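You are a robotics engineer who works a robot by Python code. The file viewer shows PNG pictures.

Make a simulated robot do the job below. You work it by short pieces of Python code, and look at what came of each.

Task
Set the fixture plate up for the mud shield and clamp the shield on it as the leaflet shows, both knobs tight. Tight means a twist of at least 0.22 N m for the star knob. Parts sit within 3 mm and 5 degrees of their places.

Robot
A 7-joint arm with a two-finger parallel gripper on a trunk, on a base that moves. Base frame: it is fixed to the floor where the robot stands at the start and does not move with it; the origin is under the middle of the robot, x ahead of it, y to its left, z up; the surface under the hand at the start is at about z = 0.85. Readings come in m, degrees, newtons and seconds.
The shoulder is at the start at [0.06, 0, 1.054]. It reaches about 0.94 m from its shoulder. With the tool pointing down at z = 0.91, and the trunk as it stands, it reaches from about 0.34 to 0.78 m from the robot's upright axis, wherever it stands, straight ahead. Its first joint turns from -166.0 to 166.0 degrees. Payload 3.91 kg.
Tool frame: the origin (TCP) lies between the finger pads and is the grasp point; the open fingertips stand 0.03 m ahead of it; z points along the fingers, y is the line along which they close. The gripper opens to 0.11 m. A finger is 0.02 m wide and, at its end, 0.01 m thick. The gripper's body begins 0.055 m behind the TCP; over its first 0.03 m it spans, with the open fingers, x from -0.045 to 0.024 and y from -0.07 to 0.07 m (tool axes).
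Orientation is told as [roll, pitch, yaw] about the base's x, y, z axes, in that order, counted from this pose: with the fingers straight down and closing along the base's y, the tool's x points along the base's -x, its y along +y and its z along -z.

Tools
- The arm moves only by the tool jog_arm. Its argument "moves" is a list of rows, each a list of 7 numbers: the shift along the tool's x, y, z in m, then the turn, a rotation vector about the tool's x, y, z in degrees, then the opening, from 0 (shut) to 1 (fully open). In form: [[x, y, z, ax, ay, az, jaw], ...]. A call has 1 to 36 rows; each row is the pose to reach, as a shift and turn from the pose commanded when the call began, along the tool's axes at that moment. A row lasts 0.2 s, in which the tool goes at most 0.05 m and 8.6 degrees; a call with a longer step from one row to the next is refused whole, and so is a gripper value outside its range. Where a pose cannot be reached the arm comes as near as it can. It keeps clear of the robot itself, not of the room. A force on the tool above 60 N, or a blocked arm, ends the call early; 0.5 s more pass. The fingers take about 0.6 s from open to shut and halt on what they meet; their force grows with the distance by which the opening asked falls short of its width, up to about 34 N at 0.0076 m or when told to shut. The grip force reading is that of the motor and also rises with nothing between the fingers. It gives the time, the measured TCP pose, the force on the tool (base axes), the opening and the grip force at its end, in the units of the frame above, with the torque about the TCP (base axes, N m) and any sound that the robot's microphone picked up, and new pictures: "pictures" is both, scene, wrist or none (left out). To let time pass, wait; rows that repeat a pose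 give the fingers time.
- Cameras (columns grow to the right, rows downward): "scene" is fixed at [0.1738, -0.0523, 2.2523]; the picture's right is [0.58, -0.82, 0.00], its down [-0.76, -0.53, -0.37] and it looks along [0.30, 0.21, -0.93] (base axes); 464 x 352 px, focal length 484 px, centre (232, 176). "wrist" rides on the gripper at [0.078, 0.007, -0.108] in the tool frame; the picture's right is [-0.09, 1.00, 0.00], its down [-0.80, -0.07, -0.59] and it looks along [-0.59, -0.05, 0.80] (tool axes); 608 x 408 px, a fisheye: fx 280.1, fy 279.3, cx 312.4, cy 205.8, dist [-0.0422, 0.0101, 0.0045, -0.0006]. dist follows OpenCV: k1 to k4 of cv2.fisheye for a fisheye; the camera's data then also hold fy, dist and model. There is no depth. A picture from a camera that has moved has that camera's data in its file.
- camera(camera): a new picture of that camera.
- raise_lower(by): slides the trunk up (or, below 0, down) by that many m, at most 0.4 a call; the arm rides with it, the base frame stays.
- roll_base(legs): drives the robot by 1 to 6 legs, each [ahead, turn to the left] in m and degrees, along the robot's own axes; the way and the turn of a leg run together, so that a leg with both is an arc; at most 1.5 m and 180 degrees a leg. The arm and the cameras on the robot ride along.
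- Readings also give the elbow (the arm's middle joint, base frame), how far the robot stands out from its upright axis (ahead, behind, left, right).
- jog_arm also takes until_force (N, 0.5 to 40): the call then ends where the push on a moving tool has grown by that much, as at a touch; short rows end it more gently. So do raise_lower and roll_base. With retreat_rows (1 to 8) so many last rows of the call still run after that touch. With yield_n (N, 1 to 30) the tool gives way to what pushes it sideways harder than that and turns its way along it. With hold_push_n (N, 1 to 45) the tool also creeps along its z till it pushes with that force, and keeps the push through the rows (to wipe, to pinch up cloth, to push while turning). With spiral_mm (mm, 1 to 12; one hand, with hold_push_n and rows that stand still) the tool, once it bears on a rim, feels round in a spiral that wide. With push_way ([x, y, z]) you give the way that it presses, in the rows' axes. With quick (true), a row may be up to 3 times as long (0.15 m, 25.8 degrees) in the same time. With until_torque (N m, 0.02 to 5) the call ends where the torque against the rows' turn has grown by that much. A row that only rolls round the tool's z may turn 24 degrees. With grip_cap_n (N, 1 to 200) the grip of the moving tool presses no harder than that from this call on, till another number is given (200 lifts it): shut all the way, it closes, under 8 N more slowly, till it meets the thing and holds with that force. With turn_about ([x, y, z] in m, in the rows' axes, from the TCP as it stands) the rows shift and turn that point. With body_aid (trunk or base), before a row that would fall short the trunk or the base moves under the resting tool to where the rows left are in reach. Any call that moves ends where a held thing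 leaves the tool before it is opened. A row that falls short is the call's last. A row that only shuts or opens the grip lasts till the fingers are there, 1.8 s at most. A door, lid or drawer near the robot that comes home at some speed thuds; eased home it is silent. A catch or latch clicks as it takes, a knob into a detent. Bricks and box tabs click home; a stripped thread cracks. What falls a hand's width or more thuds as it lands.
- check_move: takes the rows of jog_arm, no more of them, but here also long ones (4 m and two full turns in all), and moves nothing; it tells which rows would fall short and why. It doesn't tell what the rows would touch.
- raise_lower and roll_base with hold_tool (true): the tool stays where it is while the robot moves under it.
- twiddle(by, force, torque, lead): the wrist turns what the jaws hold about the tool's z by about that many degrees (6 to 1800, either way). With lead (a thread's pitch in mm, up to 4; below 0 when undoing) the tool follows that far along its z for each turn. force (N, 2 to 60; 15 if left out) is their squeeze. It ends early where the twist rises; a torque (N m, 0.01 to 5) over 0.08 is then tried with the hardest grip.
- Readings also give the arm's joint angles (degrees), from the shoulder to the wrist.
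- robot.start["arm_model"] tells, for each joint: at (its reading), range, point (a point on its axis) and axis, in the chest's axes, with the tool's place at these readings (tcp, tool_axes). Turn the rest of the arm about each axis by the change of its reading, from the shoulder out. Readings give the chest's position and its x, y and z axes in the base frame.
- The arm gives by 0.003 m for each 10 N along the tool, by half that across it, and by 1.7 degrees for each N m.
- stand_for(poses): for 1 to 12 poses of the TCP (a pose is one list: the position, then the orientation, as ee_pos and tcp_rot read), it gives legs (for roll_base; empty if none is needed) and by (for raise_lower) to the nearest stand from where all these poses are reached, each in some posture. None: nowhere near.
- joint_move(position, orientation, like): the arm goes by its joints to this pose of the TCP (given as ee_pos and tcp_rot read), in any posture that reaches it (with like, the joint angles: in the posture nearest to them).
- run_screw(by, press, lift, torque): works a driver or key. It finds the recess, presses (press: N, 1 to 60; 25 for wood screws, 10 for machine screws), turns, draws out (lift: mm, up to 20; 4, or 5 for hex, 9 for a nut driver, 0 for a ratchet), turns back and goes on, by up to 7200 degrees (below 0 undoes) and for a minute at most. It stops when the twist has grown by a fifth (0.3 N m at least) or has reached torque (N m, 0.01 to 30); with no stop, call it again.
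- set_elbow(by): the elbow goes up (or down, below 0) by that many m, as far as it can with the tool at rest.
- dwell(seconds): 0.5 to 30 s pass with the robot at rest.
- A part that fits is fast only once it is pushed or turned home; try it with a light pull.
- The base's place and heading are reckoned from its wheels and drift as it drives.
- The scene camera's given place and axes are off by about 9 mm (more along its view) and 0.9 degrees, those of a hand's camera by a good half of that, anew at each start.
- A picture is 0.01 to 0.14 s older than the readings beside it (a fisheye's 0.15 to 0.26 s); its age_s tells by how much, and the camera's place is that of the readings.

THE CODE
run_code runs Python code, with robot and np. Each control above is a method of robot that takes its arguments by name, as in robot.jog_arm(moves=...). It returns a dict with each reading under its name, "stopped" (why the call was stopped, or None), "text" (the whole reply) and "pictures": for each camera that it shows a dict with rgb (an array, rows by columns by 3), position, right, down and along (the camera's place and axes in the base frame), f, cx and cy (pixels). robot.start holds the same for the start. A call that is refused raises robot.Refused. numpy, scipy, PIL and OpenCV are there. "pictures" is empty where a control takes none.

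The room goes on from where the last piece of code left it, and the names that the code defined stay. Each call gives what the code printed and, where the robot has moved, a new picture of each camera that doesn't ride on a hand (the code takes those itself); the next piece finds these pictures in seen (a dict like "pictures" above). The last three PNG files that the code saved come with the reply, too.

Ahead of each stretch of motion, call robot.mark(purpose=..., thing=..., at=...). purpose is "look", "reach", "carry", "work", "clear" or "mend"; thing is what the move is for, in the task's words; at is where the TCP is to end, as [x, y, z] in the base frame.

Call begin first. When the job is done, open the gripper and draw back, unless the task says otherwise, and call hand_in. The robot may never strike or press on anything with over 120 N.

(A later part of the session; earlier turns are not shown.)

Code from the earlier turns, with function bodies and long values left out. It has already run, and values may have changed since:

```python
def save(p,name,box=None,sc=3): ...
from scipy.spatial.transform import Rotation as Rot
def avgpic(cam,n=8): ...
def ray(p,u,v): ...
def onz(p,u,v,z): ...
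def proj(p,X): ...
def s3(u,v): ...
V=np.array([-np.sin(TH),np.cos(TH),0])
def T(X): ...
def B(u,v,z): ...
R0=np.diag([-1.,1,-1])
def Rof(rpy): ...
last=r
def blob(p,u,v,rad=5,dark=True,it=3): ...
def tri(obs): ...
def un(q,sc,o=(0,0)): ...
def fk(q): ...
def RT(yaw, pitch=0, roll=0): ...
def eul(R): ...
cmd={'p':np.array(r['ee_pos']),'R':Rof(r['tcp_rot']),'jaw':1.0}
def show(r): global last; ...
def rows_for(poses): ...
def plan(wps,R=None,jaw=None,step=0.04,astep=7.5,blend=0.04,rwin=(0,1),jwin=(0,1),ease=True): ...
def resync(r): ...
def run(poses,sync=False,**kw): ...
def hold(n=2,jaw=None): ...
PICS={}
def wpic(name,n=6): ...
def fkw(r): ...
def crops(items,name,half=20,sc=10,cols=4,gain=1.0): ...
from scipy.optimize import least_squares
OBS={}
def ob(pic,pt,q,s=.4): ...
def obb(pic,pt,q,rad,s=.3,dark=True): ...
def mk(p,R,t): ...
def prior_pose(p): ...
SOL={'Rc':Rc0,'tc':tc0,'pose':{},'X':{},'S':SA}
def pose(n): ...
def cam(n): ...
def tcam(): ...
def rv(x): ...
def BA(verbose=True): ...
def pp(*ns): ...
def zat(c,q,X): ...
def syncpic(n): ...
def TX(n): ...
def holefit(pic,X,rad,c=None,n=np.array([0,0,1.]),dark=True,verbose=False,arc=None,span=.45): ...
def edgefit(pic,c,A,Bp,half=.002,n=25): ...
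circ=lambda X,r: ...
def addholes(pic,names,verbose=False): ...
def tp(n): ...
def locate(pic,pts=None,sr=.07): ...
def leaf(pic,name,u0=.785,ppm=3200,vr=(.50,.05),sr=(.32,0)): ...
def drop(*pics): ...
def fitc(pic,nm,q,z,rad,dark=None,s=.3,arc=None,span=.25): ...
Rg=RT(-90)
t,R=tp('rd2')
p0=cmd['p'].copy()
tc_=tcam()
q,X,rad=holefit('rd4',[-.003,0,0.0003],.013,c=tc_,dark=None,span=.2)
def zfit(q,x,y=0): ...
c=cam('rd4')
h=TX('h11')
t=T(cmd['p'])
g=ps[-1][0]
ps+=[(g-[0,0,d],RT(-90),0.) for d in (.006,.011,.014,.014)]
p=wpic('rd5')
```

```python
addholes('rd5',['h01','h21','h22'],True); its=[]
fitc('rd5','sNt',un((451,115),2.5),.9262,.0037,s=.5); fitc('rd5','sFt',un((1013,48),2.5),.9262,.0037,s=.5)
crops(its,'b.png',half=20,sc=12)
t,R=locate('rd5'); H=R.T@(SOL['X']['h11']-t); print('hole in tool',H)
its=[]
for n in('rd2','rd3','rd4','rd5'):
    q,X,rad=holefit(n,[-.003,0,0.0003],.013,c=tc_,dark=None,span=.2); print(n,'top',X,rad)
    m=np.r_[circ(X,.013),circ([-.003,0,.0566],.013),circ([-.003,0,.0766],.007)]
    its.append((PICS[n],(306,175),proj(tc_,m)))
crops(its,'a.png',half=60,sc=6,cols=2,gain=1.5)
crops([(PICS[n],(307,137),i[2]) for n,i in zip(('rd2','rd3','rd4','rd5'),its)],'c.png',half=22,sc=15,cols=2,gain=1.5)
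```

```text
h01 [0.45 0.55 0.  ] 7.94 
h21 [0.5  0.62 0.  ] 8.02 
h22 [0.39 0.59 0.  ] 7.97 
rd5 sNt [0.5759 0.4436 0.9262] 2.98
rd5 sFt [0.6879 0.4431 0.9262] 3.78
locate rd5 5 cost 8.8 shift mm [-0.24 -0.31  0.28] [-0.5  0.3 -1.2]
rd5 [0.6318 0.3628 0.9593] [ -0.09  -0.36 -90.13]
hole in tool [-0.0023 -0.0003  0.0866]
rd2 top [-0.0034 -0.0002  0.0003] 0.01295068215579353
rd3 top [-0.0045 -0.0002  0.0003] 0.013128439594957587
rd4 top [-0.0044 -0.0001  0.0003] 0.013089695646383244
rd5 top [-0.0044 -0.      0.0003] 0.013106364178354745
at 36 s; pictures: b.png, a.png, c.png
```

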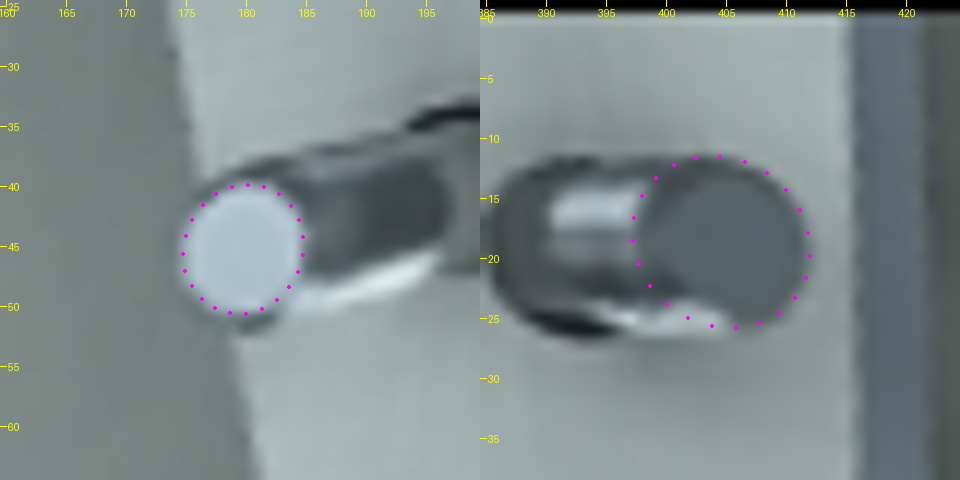

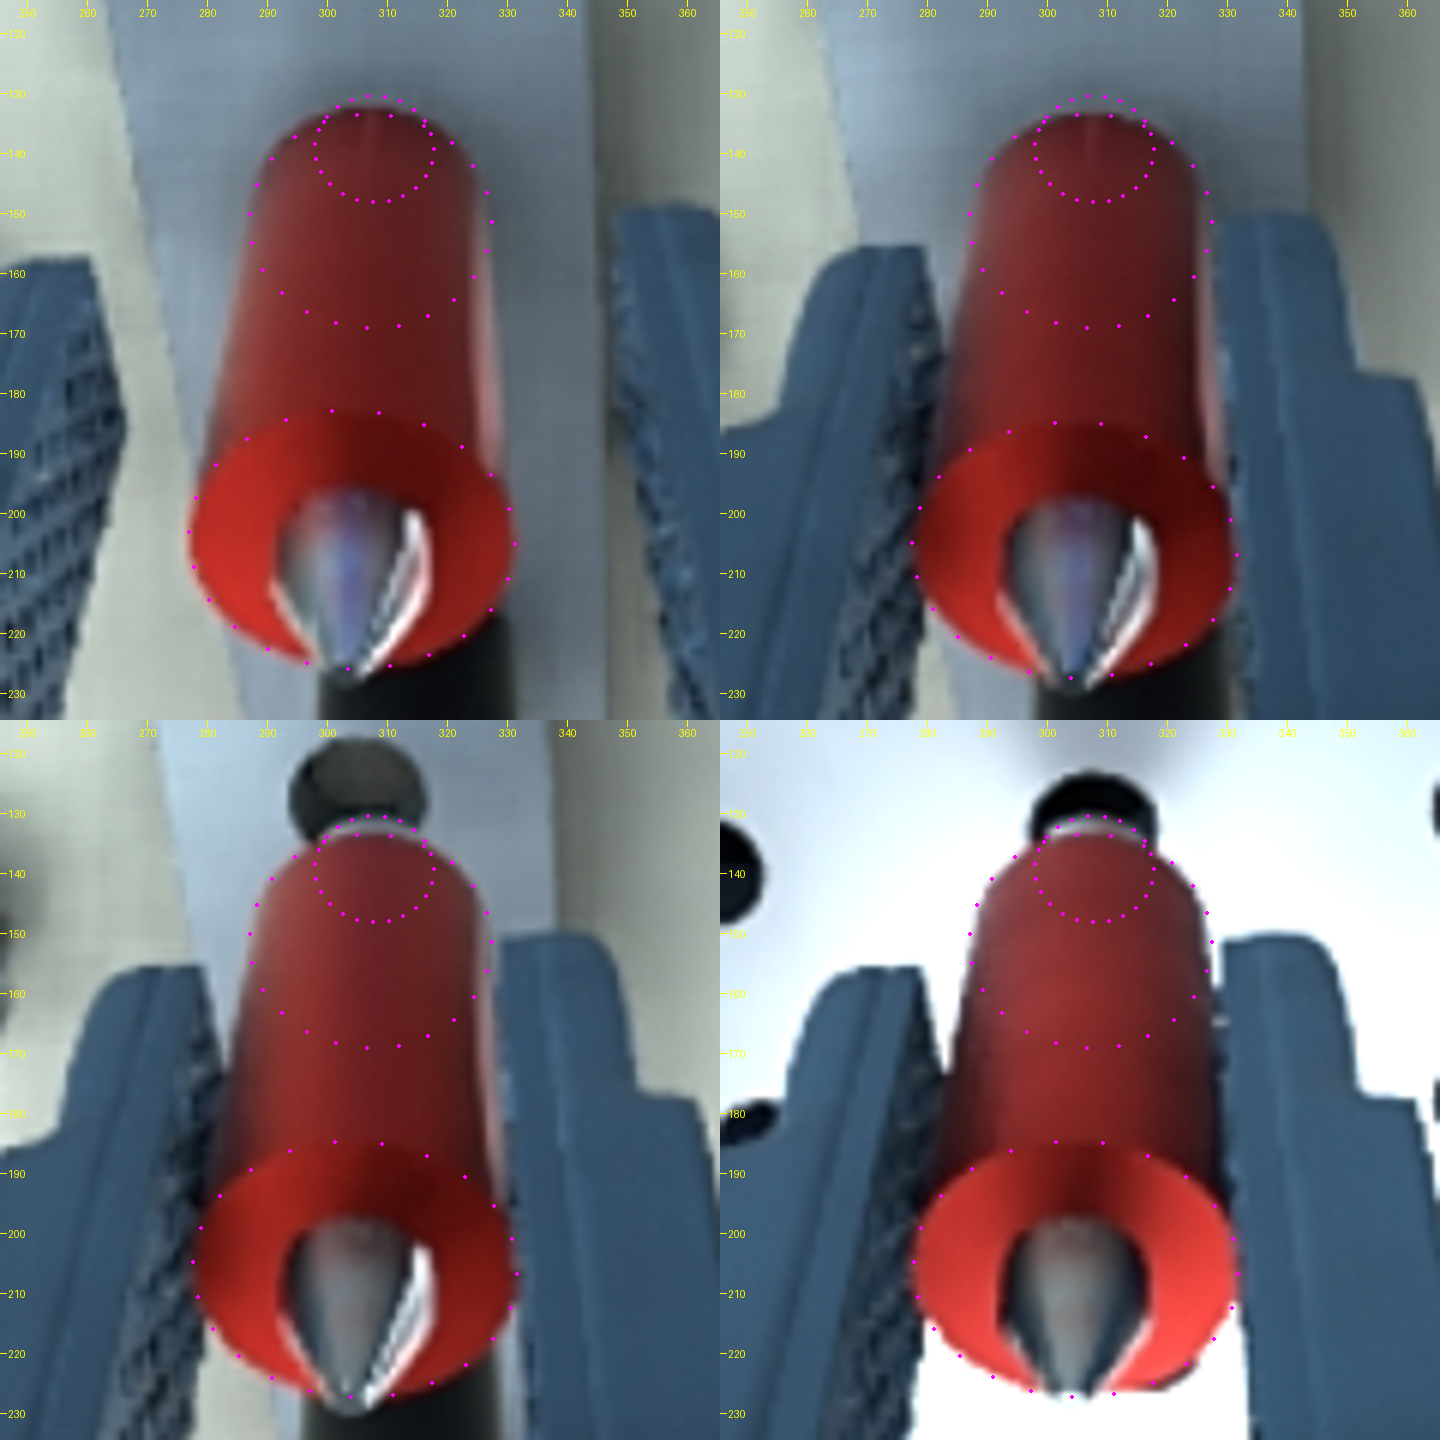

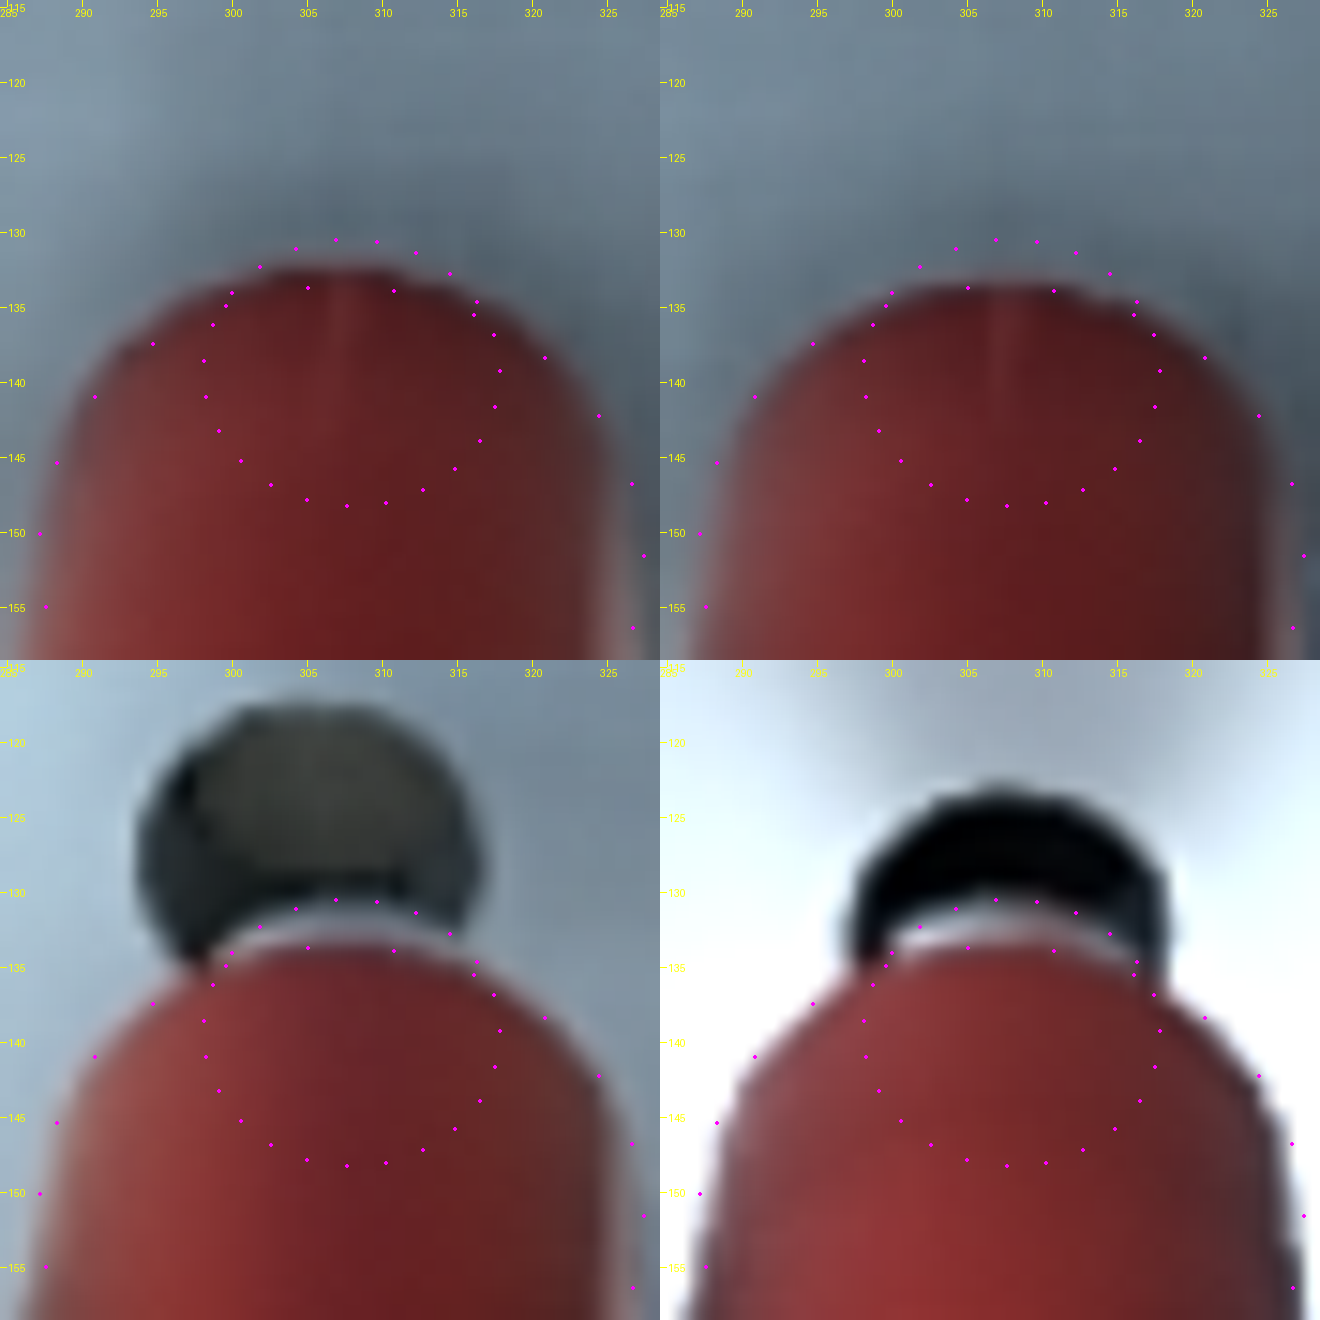

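```python
its=[]
for n in('sp1','sp2'):
  for k in('cred','cblue','tblack'):
    X=SOL['X'][k]; c=cam(n); m=proj(c,np.r_[circ([X[0],X[1],.869],.013),circ([X[0],X[1],.8723],.013)]); its.append((PICS[n],m.mean(0),m))
crops(its,'a.png',half=22,sc=10,cols=3,gain=1.5)
```

```text
at 36 s; pictures: a.png
```

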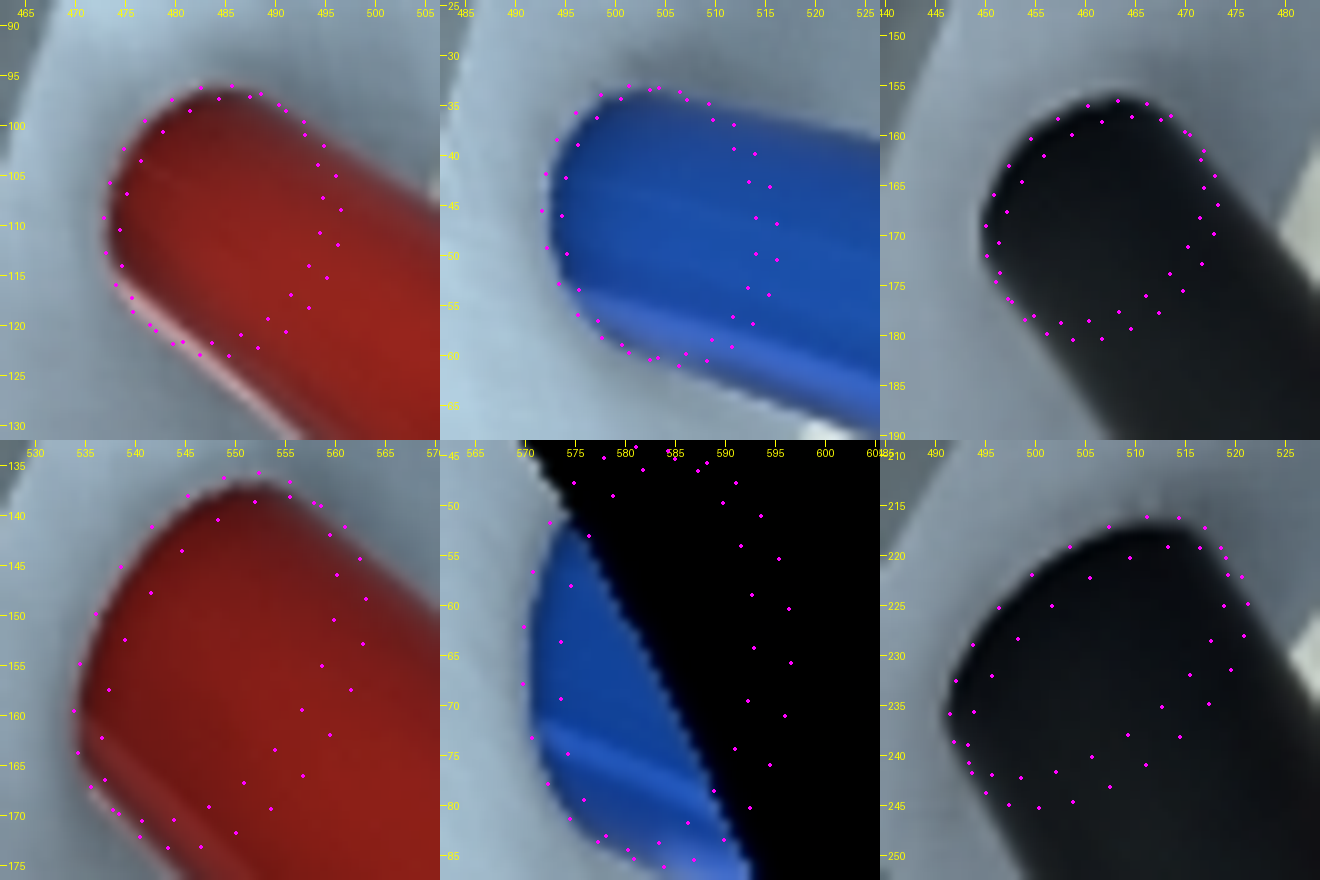

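```python
def down(dxy,depths,R=None,**kw):
    p0=cmd['p']+B(dxy[0],dxy[1],0); R=cmd['R'] if R is None else R
    ps=[(p0-[0,0,d],R,cmd['jaw']) for d in depths]; e=np.array(last['ee_pos'])[2]-cmd['p'][2]
    r=robot.jog_arm(moves=rows_for(ps),**kw); cmd['p'],cmd['R']=ps[-1][0].copy(),R
    if r['stopped'] or 'hold_push_n' in kw: cmd['p'][2]=r['ee_pos'][2]
    show(r); return r
r=down((-.0001,.0013),[.001,.003,.005,.007,.009,.011,.014,.018,.022,.026,.029,.032],until_force=8)
p=wpic('rd6'); addholes('rd6',['h01','h21'],True); t,R=locate('rd6'); print('hole in tool',R.T@(SOL['X']['h11']-t)); save(p,'w.png',(200,80,420,280),5)
```

```text
t 39.5 stopped: stopped in row 12: the force on the tool changed by as much as was asked; the commanded pose now lies on the row's line, as far along as the tool got
 ee [0.6313 0.3643 0.9326] [  0.   -0.4 -90.1] cmd [0.6312 0.3643 0.9326] [  0.   0. -90.] fk [0.6323 0.365  0.9324] [  0.03  -0.26 -90.  ]
 F [-1.4 -1.6  1.1] M [-0.02  0.01  0.  ] gap 0.0253 33.2 q [-42.0, 34.7, 12.8, 98.6, -10.0, 48.0, 149.2] trunk [-0.499, 0.111] chest [0.2426, 0.0446, 1.0534]
  {"joints allow a turn about the tool's z of": [80.0, -360.0], 'stopped in row 12': "the force on the tool changed by as much as was asked; the commanded pose now lies on the row's line, as far along as the tool got"}
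rd6 cam off (ee) [ 0.0791  0.007  -0.1085] (cmd) [ 0.0791  0.007  -0.1085]
h01 [-0.39  0.05  0.  ] 8.02 
h21 [-0.01  0.05  0.  ] 8.09 
locate rd6 2 cost 0.4 shift mm [ 0.15 -0.3  -0.51] [-0. -0.  0.]
rd6 [0.6315 0.3642 0.9321] [  0.01  -0.34 -90.06]
hole in tool [-0.0038 -0.0002  0.0593]
at 39 s; pictures: scene, w.png
```

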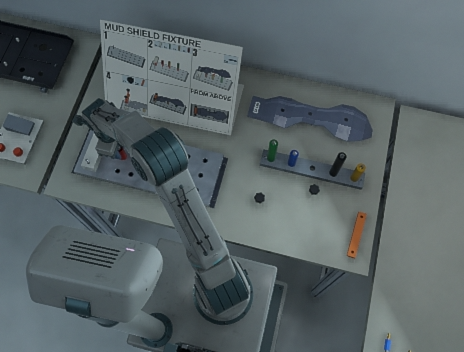

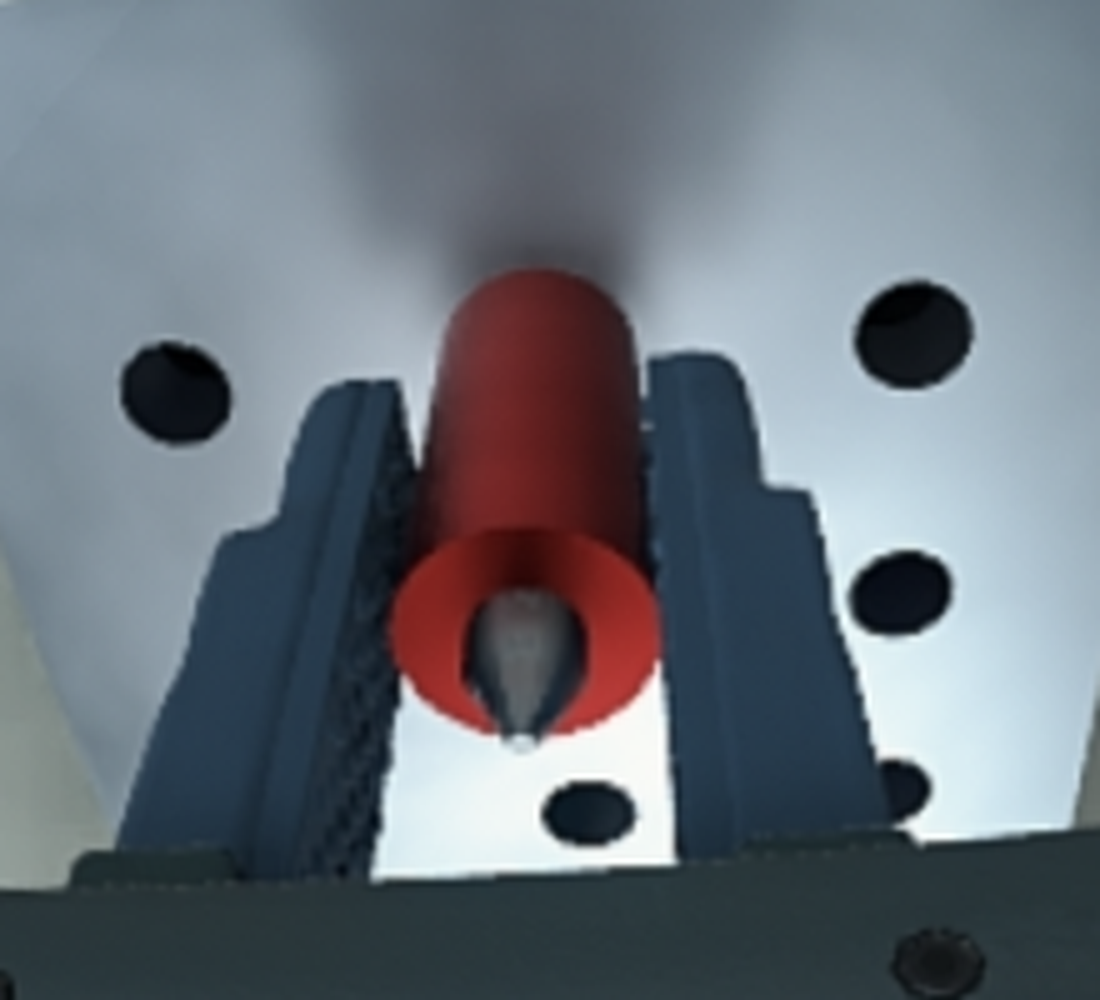

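```python
yel=B(.7365,-.3456,0); grn=B(.7383,-.0854,0)
yel[2]=zat(cam('w1'),OBS[('w1','cyel')][0],yel)[0]; grn[2]=zat(cam('w1'),OBS[('w1','cgrn')][0],grn)[0]; print(T(yel),T(grn),zat(cam('w1'),OBS[('w1','cyel')][0],yel),zat(cam('w1'),OBS[('w1','cgrn')][0],grn))
t=T(cmd['p']); c=T(yel)
robot.mark(purpose='clear',thing='red pin',at=list(B(t[0],t[1],.99)))
ps=hold(1,jaw=.42); cmd['jaw']=.42
r=run(ps+[(cmd['p']+[0,0,d],cmd['R'],.42) for d in (.015,.04,.065)])
robot.mark(purpose='reach',thing='yellow pin',at=list(yel))
def tail(ps,ds=(.010,.016,.02,.02)):
    g,R,j=ps[-1]; return ps+[(g-[0,0,d],R,j) for d in ds]
ps=tail(plan([B(t[0]+.005,t[1]-.08,1.05),B(.70,-.27,1.075),B(c[0],c[1],1.07),B(c[0],c[1],c[2]+.016)],RT(-90),step=.045,blend=.04))
r=run(ps); p=wpic('ye1')
t,R=tp('ye1'); X=R.T@(yel-t); print(X); q,X,rad=holefit('ye1',X,.013,c=tcam(),dark=None,span=.25); print(X,rad)
save(p,'w.png',sc=2)
```

```text
[ 0.7365 -0.3456  0.9533] [ 0.7383 -0.0854  0.9782] (np.float64(0.9533415219903639), np.float64(0.00011869952080944194)) (np.float64(0.9782284721536498), np.float64(2.2383228732263902e-05))
t 41.0 stopped: None
 ee [0.6305 0.3647 0.9989] [  0.   -0.4 -90.1] cmd [0.6312 0.3643 0.9976] [  0.   0. -90.] fk [0.6322 0.3637 0.998 ] [ -0.01  -0.24 -90.15]
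 F [-0.7  0.5 -0.3] M [-0.02  0.02  0.01] gap 0.0466 0.2 q [-41.5, 29.2, 13.3, 95.6, -7.9, 56.3, 147.6] trunk [-0.499, 0.111] chest [0.2426, 0.0448, 1.0534]
  {"joints allow a turn about the tool's z of": [80.0, -360.0]}
t 45.9 stopped: None
 ee [ 0.7362 -0.3463  0.9513] [  0.   -0.4 -90.1] cmd [ 0.7365 -0.3456  0.9493] [  0.   0. -90.] fk [ 0.7376 -0.3456  0.9516] [  0.01  -0.28 -90.06]
 F [-1.2 -0.3 -0.2] M [ 0.01 -0.01  0.02] gap 0.0466 0.2 q [23.7, 33.2, -14.5, 97.7, 10.0, 50.2, 47.6] trunk [-0.499, 0.111] chest [0.2428, 0.0444, 1.0531]
  {"joints allow a turn about the tool's z of": [160.0, -270.0]}
ye1 cam off (ee) [ 0.0806  0.0084 -0.1085] (cmd) [ 0.0799  0.0081 -0.1104]
ye1 [ 0.7365 -0.3459  0.9514] [  0.    -0.35 -90.08]
[ 0.0003 -0.     -0.0019]
[ 0.0003 -0.0008 -0.0019] 0.012823070673955614
at 46 s; pictures: scene, w.png
```

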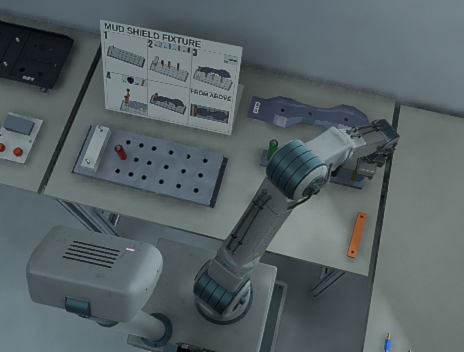

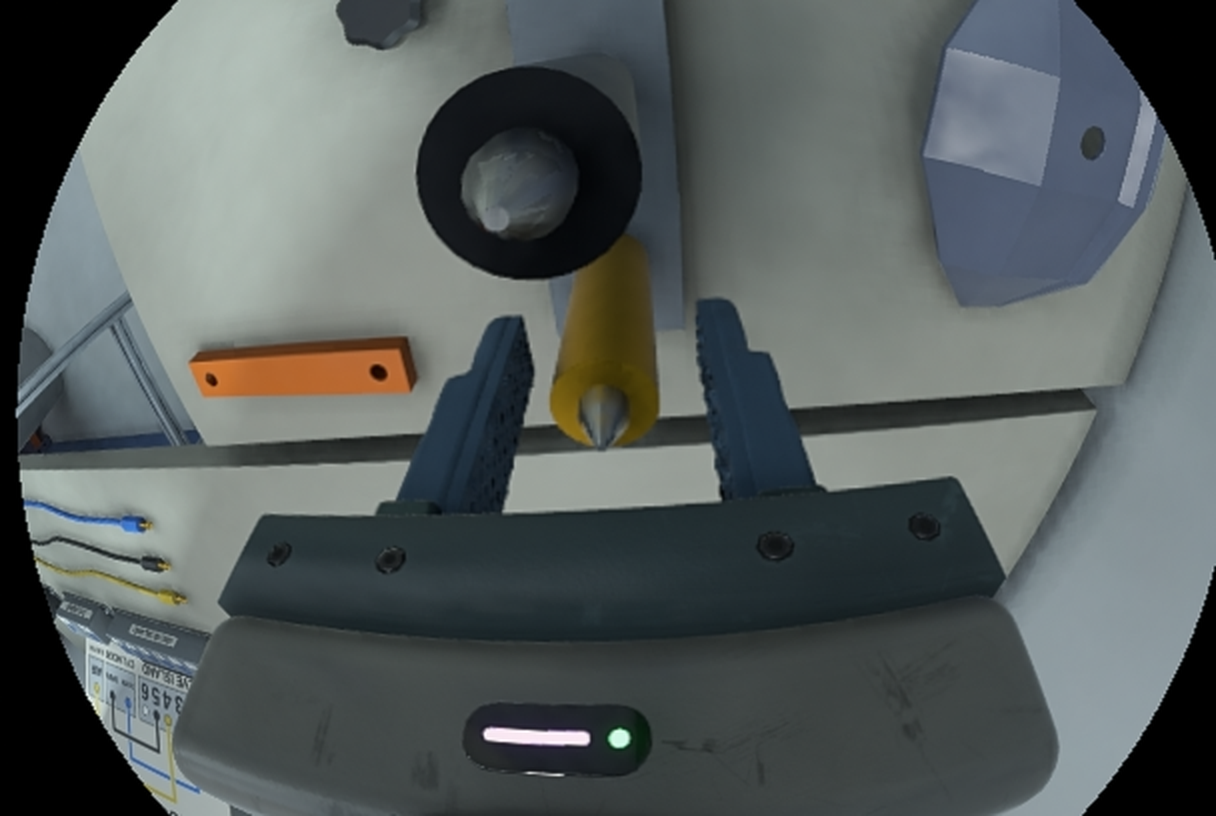

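```python
its=[]; fitc('ye1','cyel',proj(cam('ye1'),yel)[0],yel[2],.013); fitc('ye1','oF',un((378,372),2),.8595,.0046,True); fitc('ye1','oN',un((211,379),2),.8595,.0046,True); fitc('ye1','sh3',un((1092,143),2),.9046,.006,True); ob('ye1','tblack',un((497,219),2),.8)
BA(False); pp('cyel','oF','oN','sh3','tblack','h13','sNt','sFt'); t,R=tp('ye1'); Ytop=R.T@(SOL['X']['cyel']-t); print(Ytop)
r=run(hold(1,jaw=0.))
h=TX('h13'); robot.mark(purpose='carry',thing='yellow pin',at=list(B(h[0],h[1],.955)))
p0=cmd['p'].copy()
r=run([(p0+[0,0,d],cmd['R'],0.) for d in (.004,.010,.018,.028)],until_force=25)
if not r['stopped']:
    t=T(cmd['p']); Rg=RT(-90,pitch=.3)
    ps=tail(plan([B(t[0],t[1],1.025),B(.635,-.32,1.035),B(h[0],h[1],1.035),B(h[0],h[1],1.003)],Rg,step=.045,blend=.05))
    r=run(ps); p=wpic('ye2'); save(p,'w.png',sc=2.5)
```

```text
ye1 cyel [ 0.7357 -0.3456  0.9533] 12.84
ye1 oF [ 0.6222 -0.3874  0.8595] 4.48
ye1 oN [ 0.5113 -0.3778  0.8595] 4.28
ye1 sh3 [ 0.9054 -0.2849  0.9046] 6.3
cost 72.2 dof 293 rot deg [-1.18 -0.69  0.13] tc [ 0.0774  0.0125 -0.1054] sd mm [0.39 0.2  1.12] finger [-0.1   1.1  -0.21]
cyel [ 0.7362 -0.3456  0.9536] [0.5 0.6 1.4]
oF [ 0.6221 -0.3877  0.8589] [0.5 0.6 1.3]
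oN [ 0.5106 -0.3777  0.8589] [0.6 0.6 1.3]
sh3 [ 0.9071 -0.2851  0.9044] [0.8 0.5 1.4]
tblack [ 0.737  -0.2811  1.0113] [0.4 0.5 1.3]
h13 [0.6308 0.275  0.8726] [0.3 0.3 1.2]
sNt [0.5759 0.4436 0.9265] [0.3 0.3 1.2]
sFt [0.6879 0.4428 0.9263] [0.4 0.4 1.3]
ye1 [ 0.7371 -0.3457  0.952 ] [  0.04  -0.35 -90.13]
[ 0.0001 -0.0009 -0.0017]
t 46.4 stopped: None
 ee [ 0.7361 -0.3463  0.9515] [  0.   -0.4 -90.1] cmd [ 0.7365 -0.3456  0.9493] [  0.   0. -90.] fk [ 0.7374 -0.3454  0.9518] [  0.02  -0.28 -90.06]
 F [-0.5  0.4  1.1] M [-0.02 -0.03  0.02] gap 0.0256 34.3 q [23.7, 33.2, -14.5, 97.7, 10.0, 50.2, 47.6] trunk [-0.499, 0.111] chest [0.2426, 0.0445, 1.0531]
  {'mean force': [-0.23, 0.01, 0.11], "joints allow a turn about the tool's z of": [160.0, -270.0]}
t 47.9 stopped: None
 ee [ 0.7378 -0.3462  0.9803] [  0.   -0.4 -90.1] cmd [ 0.7365 -0.3456  0.9773] [  0.   0. -90.] fk [ 0.7383 -0.3464  0.9795] [  0.05  -0.34 -90.03]
 F [ 0.5  0.1 -1.6] M [-0.01  0.    0.01] gap 0.0256 34.3 q [23.3, 31.1, -15.1, 96.1, 9.3, 53.8, 48.1] trunk [-0.499, 0.111] chest [0.2427, 0.0444, 1.0531]
  {"joints allow a turn about the tool's z of": [160.0, -270.0]}
t 52.5 stopped: None
 ee [0.632  0.2756 0.9832] [ -0.3  -0.1 -90.1] cmd [0.6308 0.275  0.983 ] [ -0.3   0.  -90. ] fk [0.632  0.2756 0.9821] [ -0.23  -0.12 -90.23]
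 F [ 0.4  0.7 -2.2] M [ 0.01 -0.   -0.01] gap 0.0256 34.4 q [-31.8, 22.2, 15.3, 110.3, -7.5, 48.7, 141.1] trunk [-0.499, 0.111] chest [0.2426, 0.0448, 1.0531]
  {"joints allow a turn about the tool's z of": [90.0, -360.0]}
ye2 cam off (ee) [ 0.0793  0.0062 -0.1075] (cmd) [ 0.08    0.0074 -0.1077]
at 53 s; pictures: scene, w.png
```

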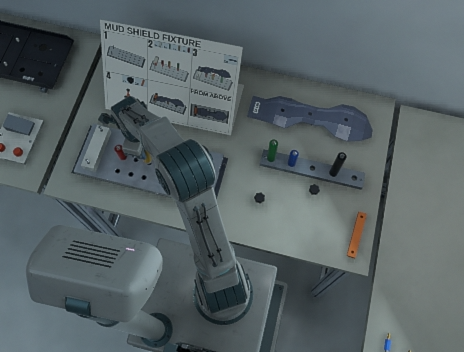

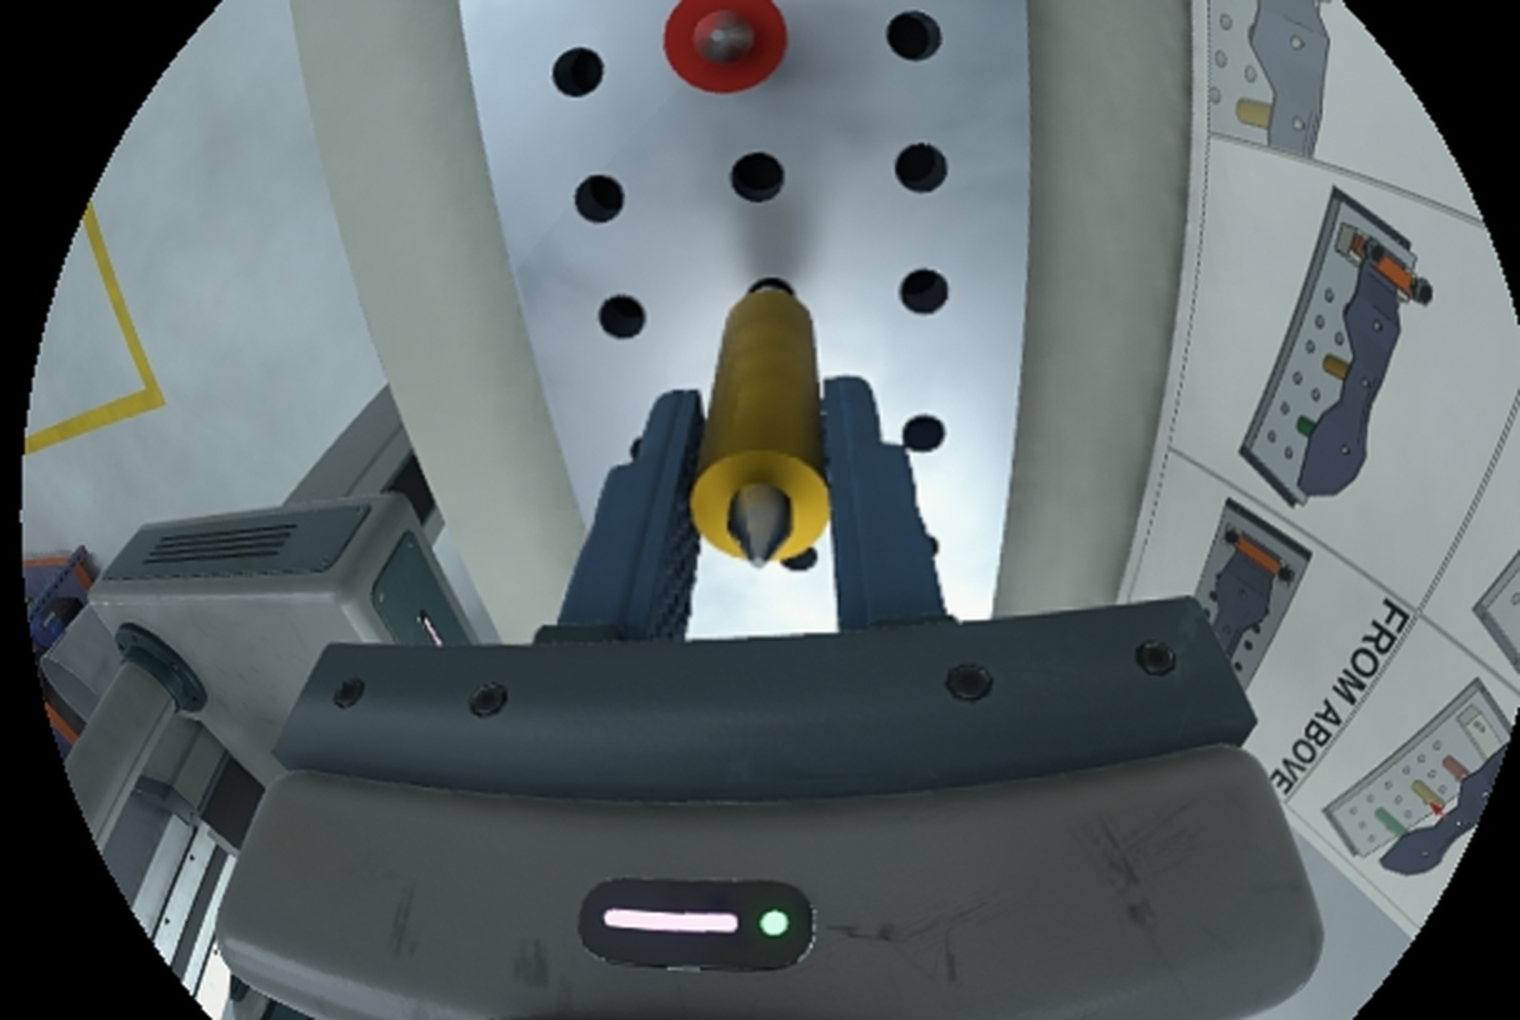

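```python
tc_=tcam()
def pinend(pic,ztop,L,x0=0.):
    q,Xt,rad=holefit(pic,[x0,0,ztop],.013,c=tc_,dark=None,span=.2)
    from scipy.ndimage import map_coordinates
    g=np.asarray(PICS[pic]['rgb'],float); sat=g.max(2)-g.min(2)
    col=np.array([map_coordinates(g[...,k],proj(tc_,[Xt[0]+.013,0,ztop+L-.008])[:,::-1].T,order=1)[0] for k in range(3)]); cd=col-col.mean(); cd/=np.linalg.norm(cd); m=g@cd
    Xb=np.array([Xt[0],Xt[1],ztop+L]); rr=np.linspace(.010,.016,61); P=[]
    for a in np.radians(np.linspace(-75,75,31)):
        e=np.array([np.cos(a),np.sin(a),0]); q=proj(tc_,Xb+rr[:,None]*e); v=map_coordinates(m,[q[:,1],q[:,0]],order=1); d=np.convolve(-np.diff(v),np.ones(5)/5,'same'); w=np.clip(d-.4*d.max(),0,None); P.append(e[:2]*(w*(rr[1:]+rr[:-1])/2).sum()/w.sum())
    P=np.array(P); s=least_squares(lambda x:(np.linalg.norm(P-x,axis=1)-.0129)/.0002,[0,0],loss='cauchy',x_scale=.001); Xb[:2]+=s.x
    Xe=Xb+(Xb-Xt)/L*.019; print(pic,'top',Xt,'bottom',Xb,'end',Xe); return Xt,Xb,Xe
pinend('rd5',.0003,.0593,-.004)
Xt,Xb,Xe=pinend('ye2',-.0017,.0843)
addholes('ye2',['h01','h21','h02','h12','h22','h03','h23']); t,R=locate('ye2'); H=R.T@(SOL['X']['h13']-t); print('hole in tool',H,'need',T(SOL['X']['h13']-(t+R@Xe)))
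crops([(p,(308,120),proj(tc_,np.r_[circ(Xb,.013),circ(Xe,.0075),circ(H,.008)]))],'a.png',half=22,sc=15)
```

```text
rd5 top [-0.0044  0.      0.0003] bottom [-0.0042 -0.0001  0.0596] end [-0.0041 -0.0001  0.0786]
ye2 top [-0.0005  0.     -0.0017] bottom [ 0.0001 -0.0003  0.0826] end [ 0.0002 -0.0004  0.1016]
locate ye2 7 cost 1.5 shift mm [ 0.05 -0.37 -0.51] [-0. -0.  0.]
ye2 [0.6317 0.2753 0.9823] [ -0.27  -0.11 -90.15]
hole in tool [-0.0001 -0.0004  0.1098] need [-0.     -0.0003 -0.0082]
at 53 s; pictures: a.png
```

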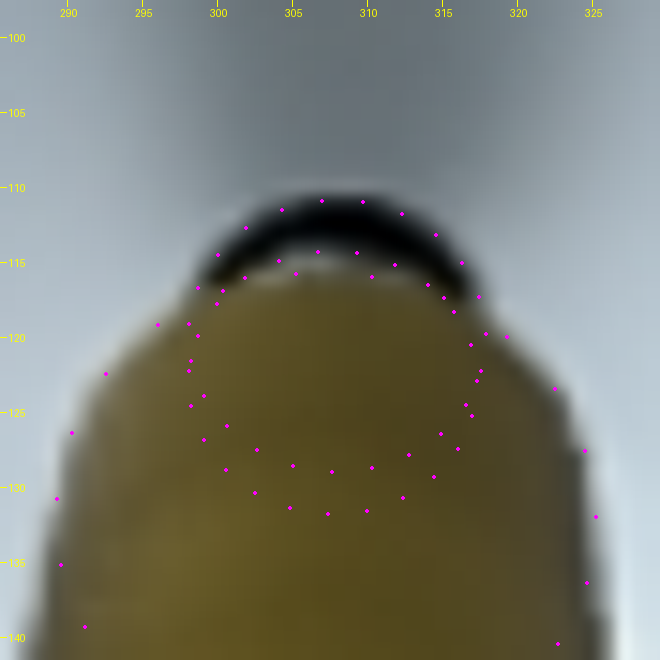

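```python
r=down((0,-.0003),[.002,.005,.008,.011,.014,.018,.022,.026,.029,.032,.034],until_force=8)
p=wpic('ye3'); addholes('ye3',['h02','h12','h22','h03','h23']); t,R=locate('ye3'); print('hole in tool',R.T@(SOL['X']['h13']-t)); pinend('ye3',-.0017,.0843); save(p,'w.png',(200,60,420,260),5)
```

```text
t 55.2 stopped: stopped in row 11: the force on the tool changed by as much as was asked; the commanded pose now lies on the row's line, as far along as the tool got
 ee [0.6324 0.2741 0.9556] [ -0.2   0.  -90.1] cmd [0.6308 0.2747 0.9556] [ -0.3   0.  -90. ] fk [0.6316 0.2749 0.9558] [ -0.08  -0.07 -90.08]
 F [0.3 1.  0.7] M [-0.   -0.06 -0.01] gap 0.0256 34.3 q [-32.6, 24.5, 14.4, 111.9, -8.4, 44.7, 141.7] trunk [-0.498, 0.112] chest [0.2426, 0.0447, 1.0531]
  {"joints allow a turn about the tool's z of": [90.0, -360.0], 'stopped in row 11': "the force on the tool changed by as much as was asked; the commanded pose now lies on the row's line, as far along as the tool got"}
ye3 cam off (ee) [ 0.0808  0.0048 -0.108 ] (cmd) [ 0.0802  0.0064 -0.108 ]
locate ye3 5 cost 0.9 shift mm [-0.5   0.1  -0.31] [-0.   0.1 -0.1]
ye3 [0.6312 0.2747 0.9553] [ -0.16  -0.03 -90.1 ]
hole in tool [ 0.0004 -0.0002  0.0828]
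ye3 top [-0.0004 -0.     -0.0017] bottom [ 0.0002 -0.0002  0.0826] end [ 0.0004 -0.0003  0.1016]
at 55 s; pictures: scene, w.png
```

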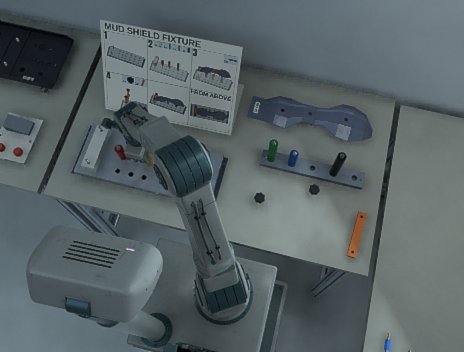

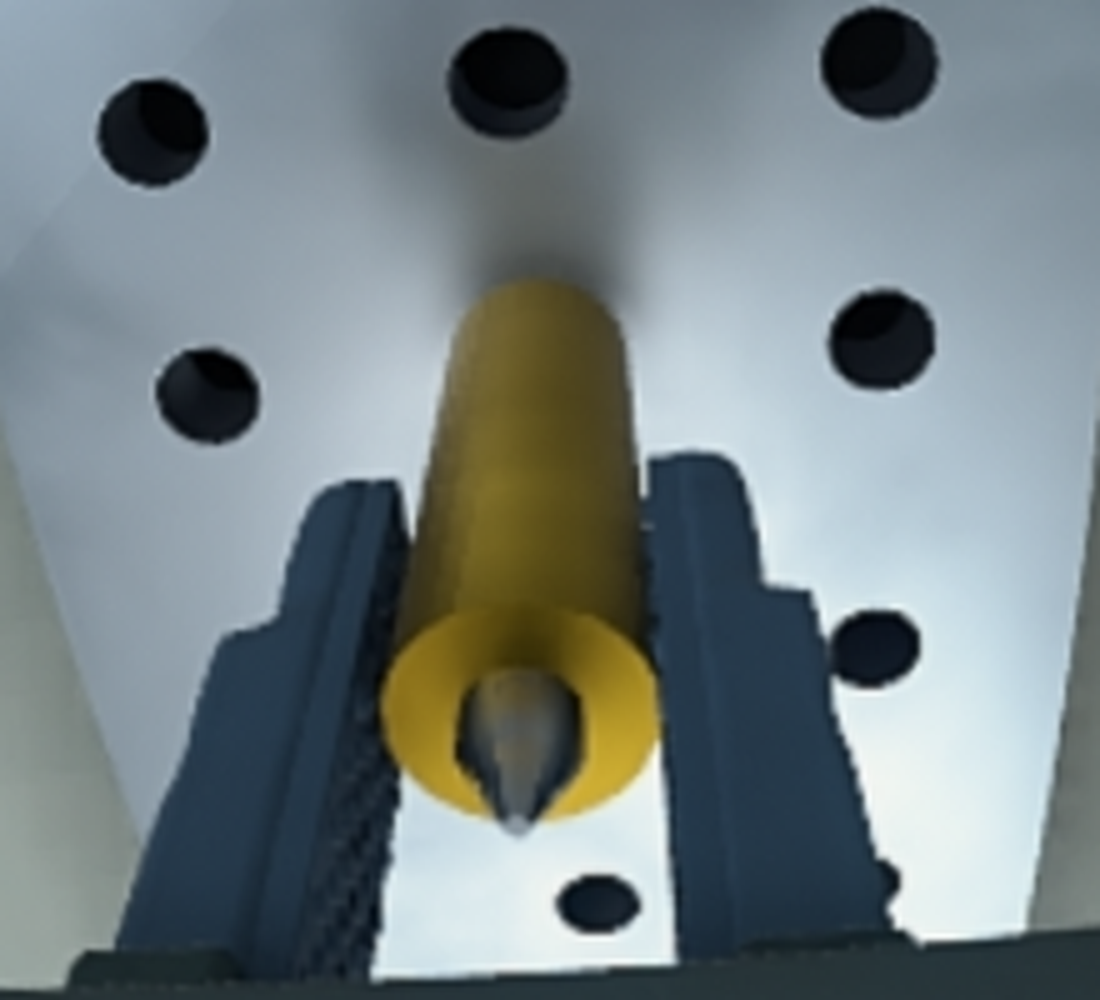

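```python
t=T(cmd['p']); c=T(grn); RP=Rot.from_euler('z',21,degrees=True).as_matrix()@Rot.from_euler('xyz',[-.1,.05,-90],degrees=True).as_matrix()@R0
robot.mark(purpose='clear',thing='yellow pin',at=list(B(t[0],t[1],1.02)))
ps=hold(1,jaw=.42); cmd['jaw']=.42
r=run(ps+[(cmd['p']+[0,0,d],cmd['R'],.42) for d in (.015,.04,.06)])
robot.mark(purpose='reach',thing='green pin',at=list(grn))
ps=tail(plan([B(t[0]+.01,t[1]-.05,1.05),B(c[0]-.001,c[1],1.065),B(c[0]-.001,c[1],c[2]+.016)],RP,step=.045,blend=.035))
r=run(ps); p=wpic('gr1')
t,R=tp('gr1'); X=R.T@(grn-t); print(X); q,X,rad=holefit('gr1',X,.013,c=tcam(),dark=None,span=.25); print(X,rad)
save(p,'w.png',sc=2)
```

```text
t 56.7 stopped: None
 ee [0.6307 0.2758 1.0154] [ -0.5  -0.2 -90. ] cmd [0.6308 0.2747 1.0156] [ -0.3   0.  -90. ] fk [0.631  0.2766 1.0153] [ -0.41  -0.07 -89.92]
 F [-0.7  0.6 -0.3] M [-0.   -0.01  0.02] gap 0.0467 0.0 q [-31.9, 19.4, 15.2, 108.1, -5.9, 53.6, 139.6] trunk [-0.498, 0.112] chest [0.2427, 0.0448, 1.0531]
  {"joints allow a turn about the tool's z of": [40.0, -360.0]}
t 59.8 stopped: None
 ee [ 0.7381 -0.0865  0.9762] [ -0.2  -0.3 -90.1] cmd [ 0.7373 -0.0854  0.9742] [ -0.1    0.05 -90.  ] fk [ 0.7392 -0.085   0.9769] [ -0.09  -0.27 -90.01]
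 F [ 0.5  0.  -0.2] M [-0.02  0.02  0.01] gap 0.0467 0.0 q [2.2, 19.4, -3.2, 114.9, 1.1, 45.8, 83.9] trunk [-0.498, 0.112] chest [0.2426, 0.0445, 1.0531]
  {"joints allow a turn about the tool's z of": [140.0, -310.0]}
gr1 cam off (ee) [ 0.0799  0.0068 -0.1081] (cmd) [ 0.0788  0.0076 -0.1101]
gr1 [ 0.7382 -0.086   0.9764] [ -0.16  -0.29 -90.07]
[ 0.0006  0.0001 -0.0018]
[ 0.001  -0.0003 -0.0018] 0.012798380961555451
at 60 s; pictures: scene, w.png
```

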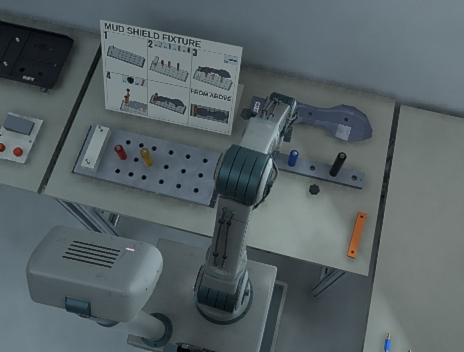

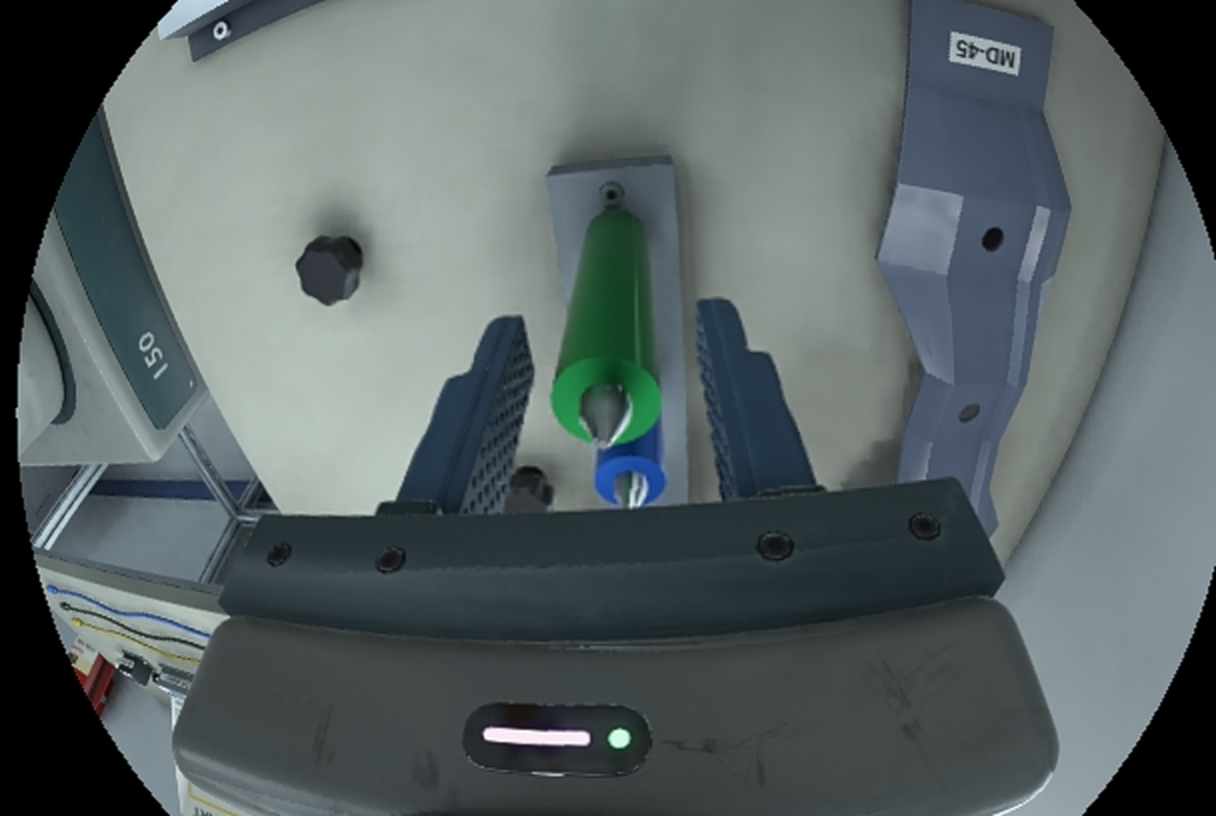

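```python
its=[]; fitc('gr1','cgrn',proj(cam('gr1'),grn)[0],grn[2],.013); fitc('gr1','cblue',proj(cam('gr1'),SOL['X']['cblue'])[0],.941,.013,s=.6); fitc('gr1','sh2',un((969,411),2),.89,.0063,None,s=.5); fitc('gr1','sh1',un((992,238),2),.872,.0063,True)
obb('S','sh1',un((286,152),6,(235,85)),3); ob('w1','sh1',un((966,755),5,(220,50)),.8)
r=run(hold(1,jaw=0.))
h=TX('h15'); robot.mark(purpose='carry',thing='green pin',at=list(B(h[0],h[1],.98)))
p0=cmd['p'].copy()
r=run([(p0+[0,0,d],cmd['R'],0.) for d in (.004,.010,.018,.028)],until_force=25)
if not r['stopped']:
    t=T(cmd['p'])
    ps=tail(plan([B(t[0],t[1],1.055),B(h[0],h[1]-.001,1.06),B(h[0],h[1]-.001,1.028)],RP,step=.04,blend=.05))
    r=run(ps); p=wpic('gr2'); save(p,'w.png',sc=2)
    Xt,Xb,Xe=pinend('gr2',-.0018,.1093)
    addholes('gr2',['h04','h14','h24','h05','h25']); t,R=locate('gr2'); H=R.T@(SOL['X']['h15']-t); need=T(SOL['X']['h15']-(t+R@Xe)); print('hole in tool',H,'need',need)
    crops([(p,(308,108),proj(tc_,np.r_[circ(Xb,.013),circ(Xe,.0075),circ(H,.008)]))],'a.png',half=22,sc=15)
```

```text
gr1 cgrn [ 0.7379 -0.0849  0.9782] 12.82
gr1 cblue [ 0.7372 -0.1484  0.941 ] 12.69
gr1 sh2 [ 0.9064 -0.1725  0.89  ] 6.06
gr1 sh1 [ 0.9086 -0.0863  0.872 ] 6.04
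t 60.4 stopped: None
 ee [ 0.7382 -0.0864  0.9763] [ -0.1  -0.3 -90.1] cmd [ 0.7373 -0.0854  0.9742] [ -0.1    0.05 -90.  ] fk [ 0.7392 -0.085   0.9769] [ -0.08  -0.28 -90.02]
 F [ 0.7 -0.3 -0.4] M [-0.   -0.04  0.  ] gap 0.0252 34.3 q [2.2, 19.4, -3.2, 114.9, 1.1, 45.8, 83.9] trunk [-0.498, 0.112] chest [0.2426, 0.0446, 1.0531]
  {'mean force': [-0.02, 0.14, 0.05], "joints allow a turn about the tool's z of": [140.0, -310.0]}
t 61.9 stopped: None
 ee [ 0.7382 -0.084   1.0044] [ -0.1  -0.3 -90.1] cmd [ 0.7373 -0.0854  1.0022] [ -0.1    0.05 -90.  ] fk [ 0.7387 -0.0842  1.0041] [ -0.08  -0.3  -90.07]
 F [ 0.   0.1 -2.3] M [-0.01 -0.02  0.02] gap 0.0252 34.4 q [1.9, 16.9, -3.4, 113.3, 0.9, 49.9, 84.2] trunk [-0.498, 0.112] chest [0.2425, 0.0446, 1.0531]
  {"joints allow a turn about the tool's z of": [140.0, -310.0]}
t 65.0 stopped: None
 ee [0.6313 0.1652 1.0093] [ -0.1  -0.3 -90.1] cmd [0.63   0.1644 1.008 ] [ -0.1    0.05 -90.  ] fk [0.6319 0.1659 1.0086] [ -0.06  -0.23 -89.98]
 F [-0.4  0.1 -2.1] M [-0.01 -0.01 -0.01] gap 0.0252 33.9 q [-23.0, 10.7, 10.9, 121.5, -2.9, 48.2, 125.5] trunk [-0.498, 0.112] chest [0.2426, 0.0447, 1.0531]
  {"joints allow a turn about the tool's z of": [50.0, -360.0]}
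gr2 cam off (ee) [ 0.0793  0.0067 -0.1082] (cmd) [ 0.0802  0.008  -0.1095]
gr2 top [-0.0004 -0.     -0.0018] bottom [ 0.0005 -0.      0.1075] end [ 0.0007 -0.      0.1265]
locate gr2 5 cost 3.1 shift mm [-0.55 -0.01 -1.27] [-0.1  0.  -0.3]
gr2 [0.6307 0.1654 1.0079] [ -0.09  -0.28 -90.07]
hole in tool [ 0.0006 -0.0005  0.1352] need [-0.0005 -0.0001 -0.0087]
at 65 s; pictures: scene, w.png, a.png
```

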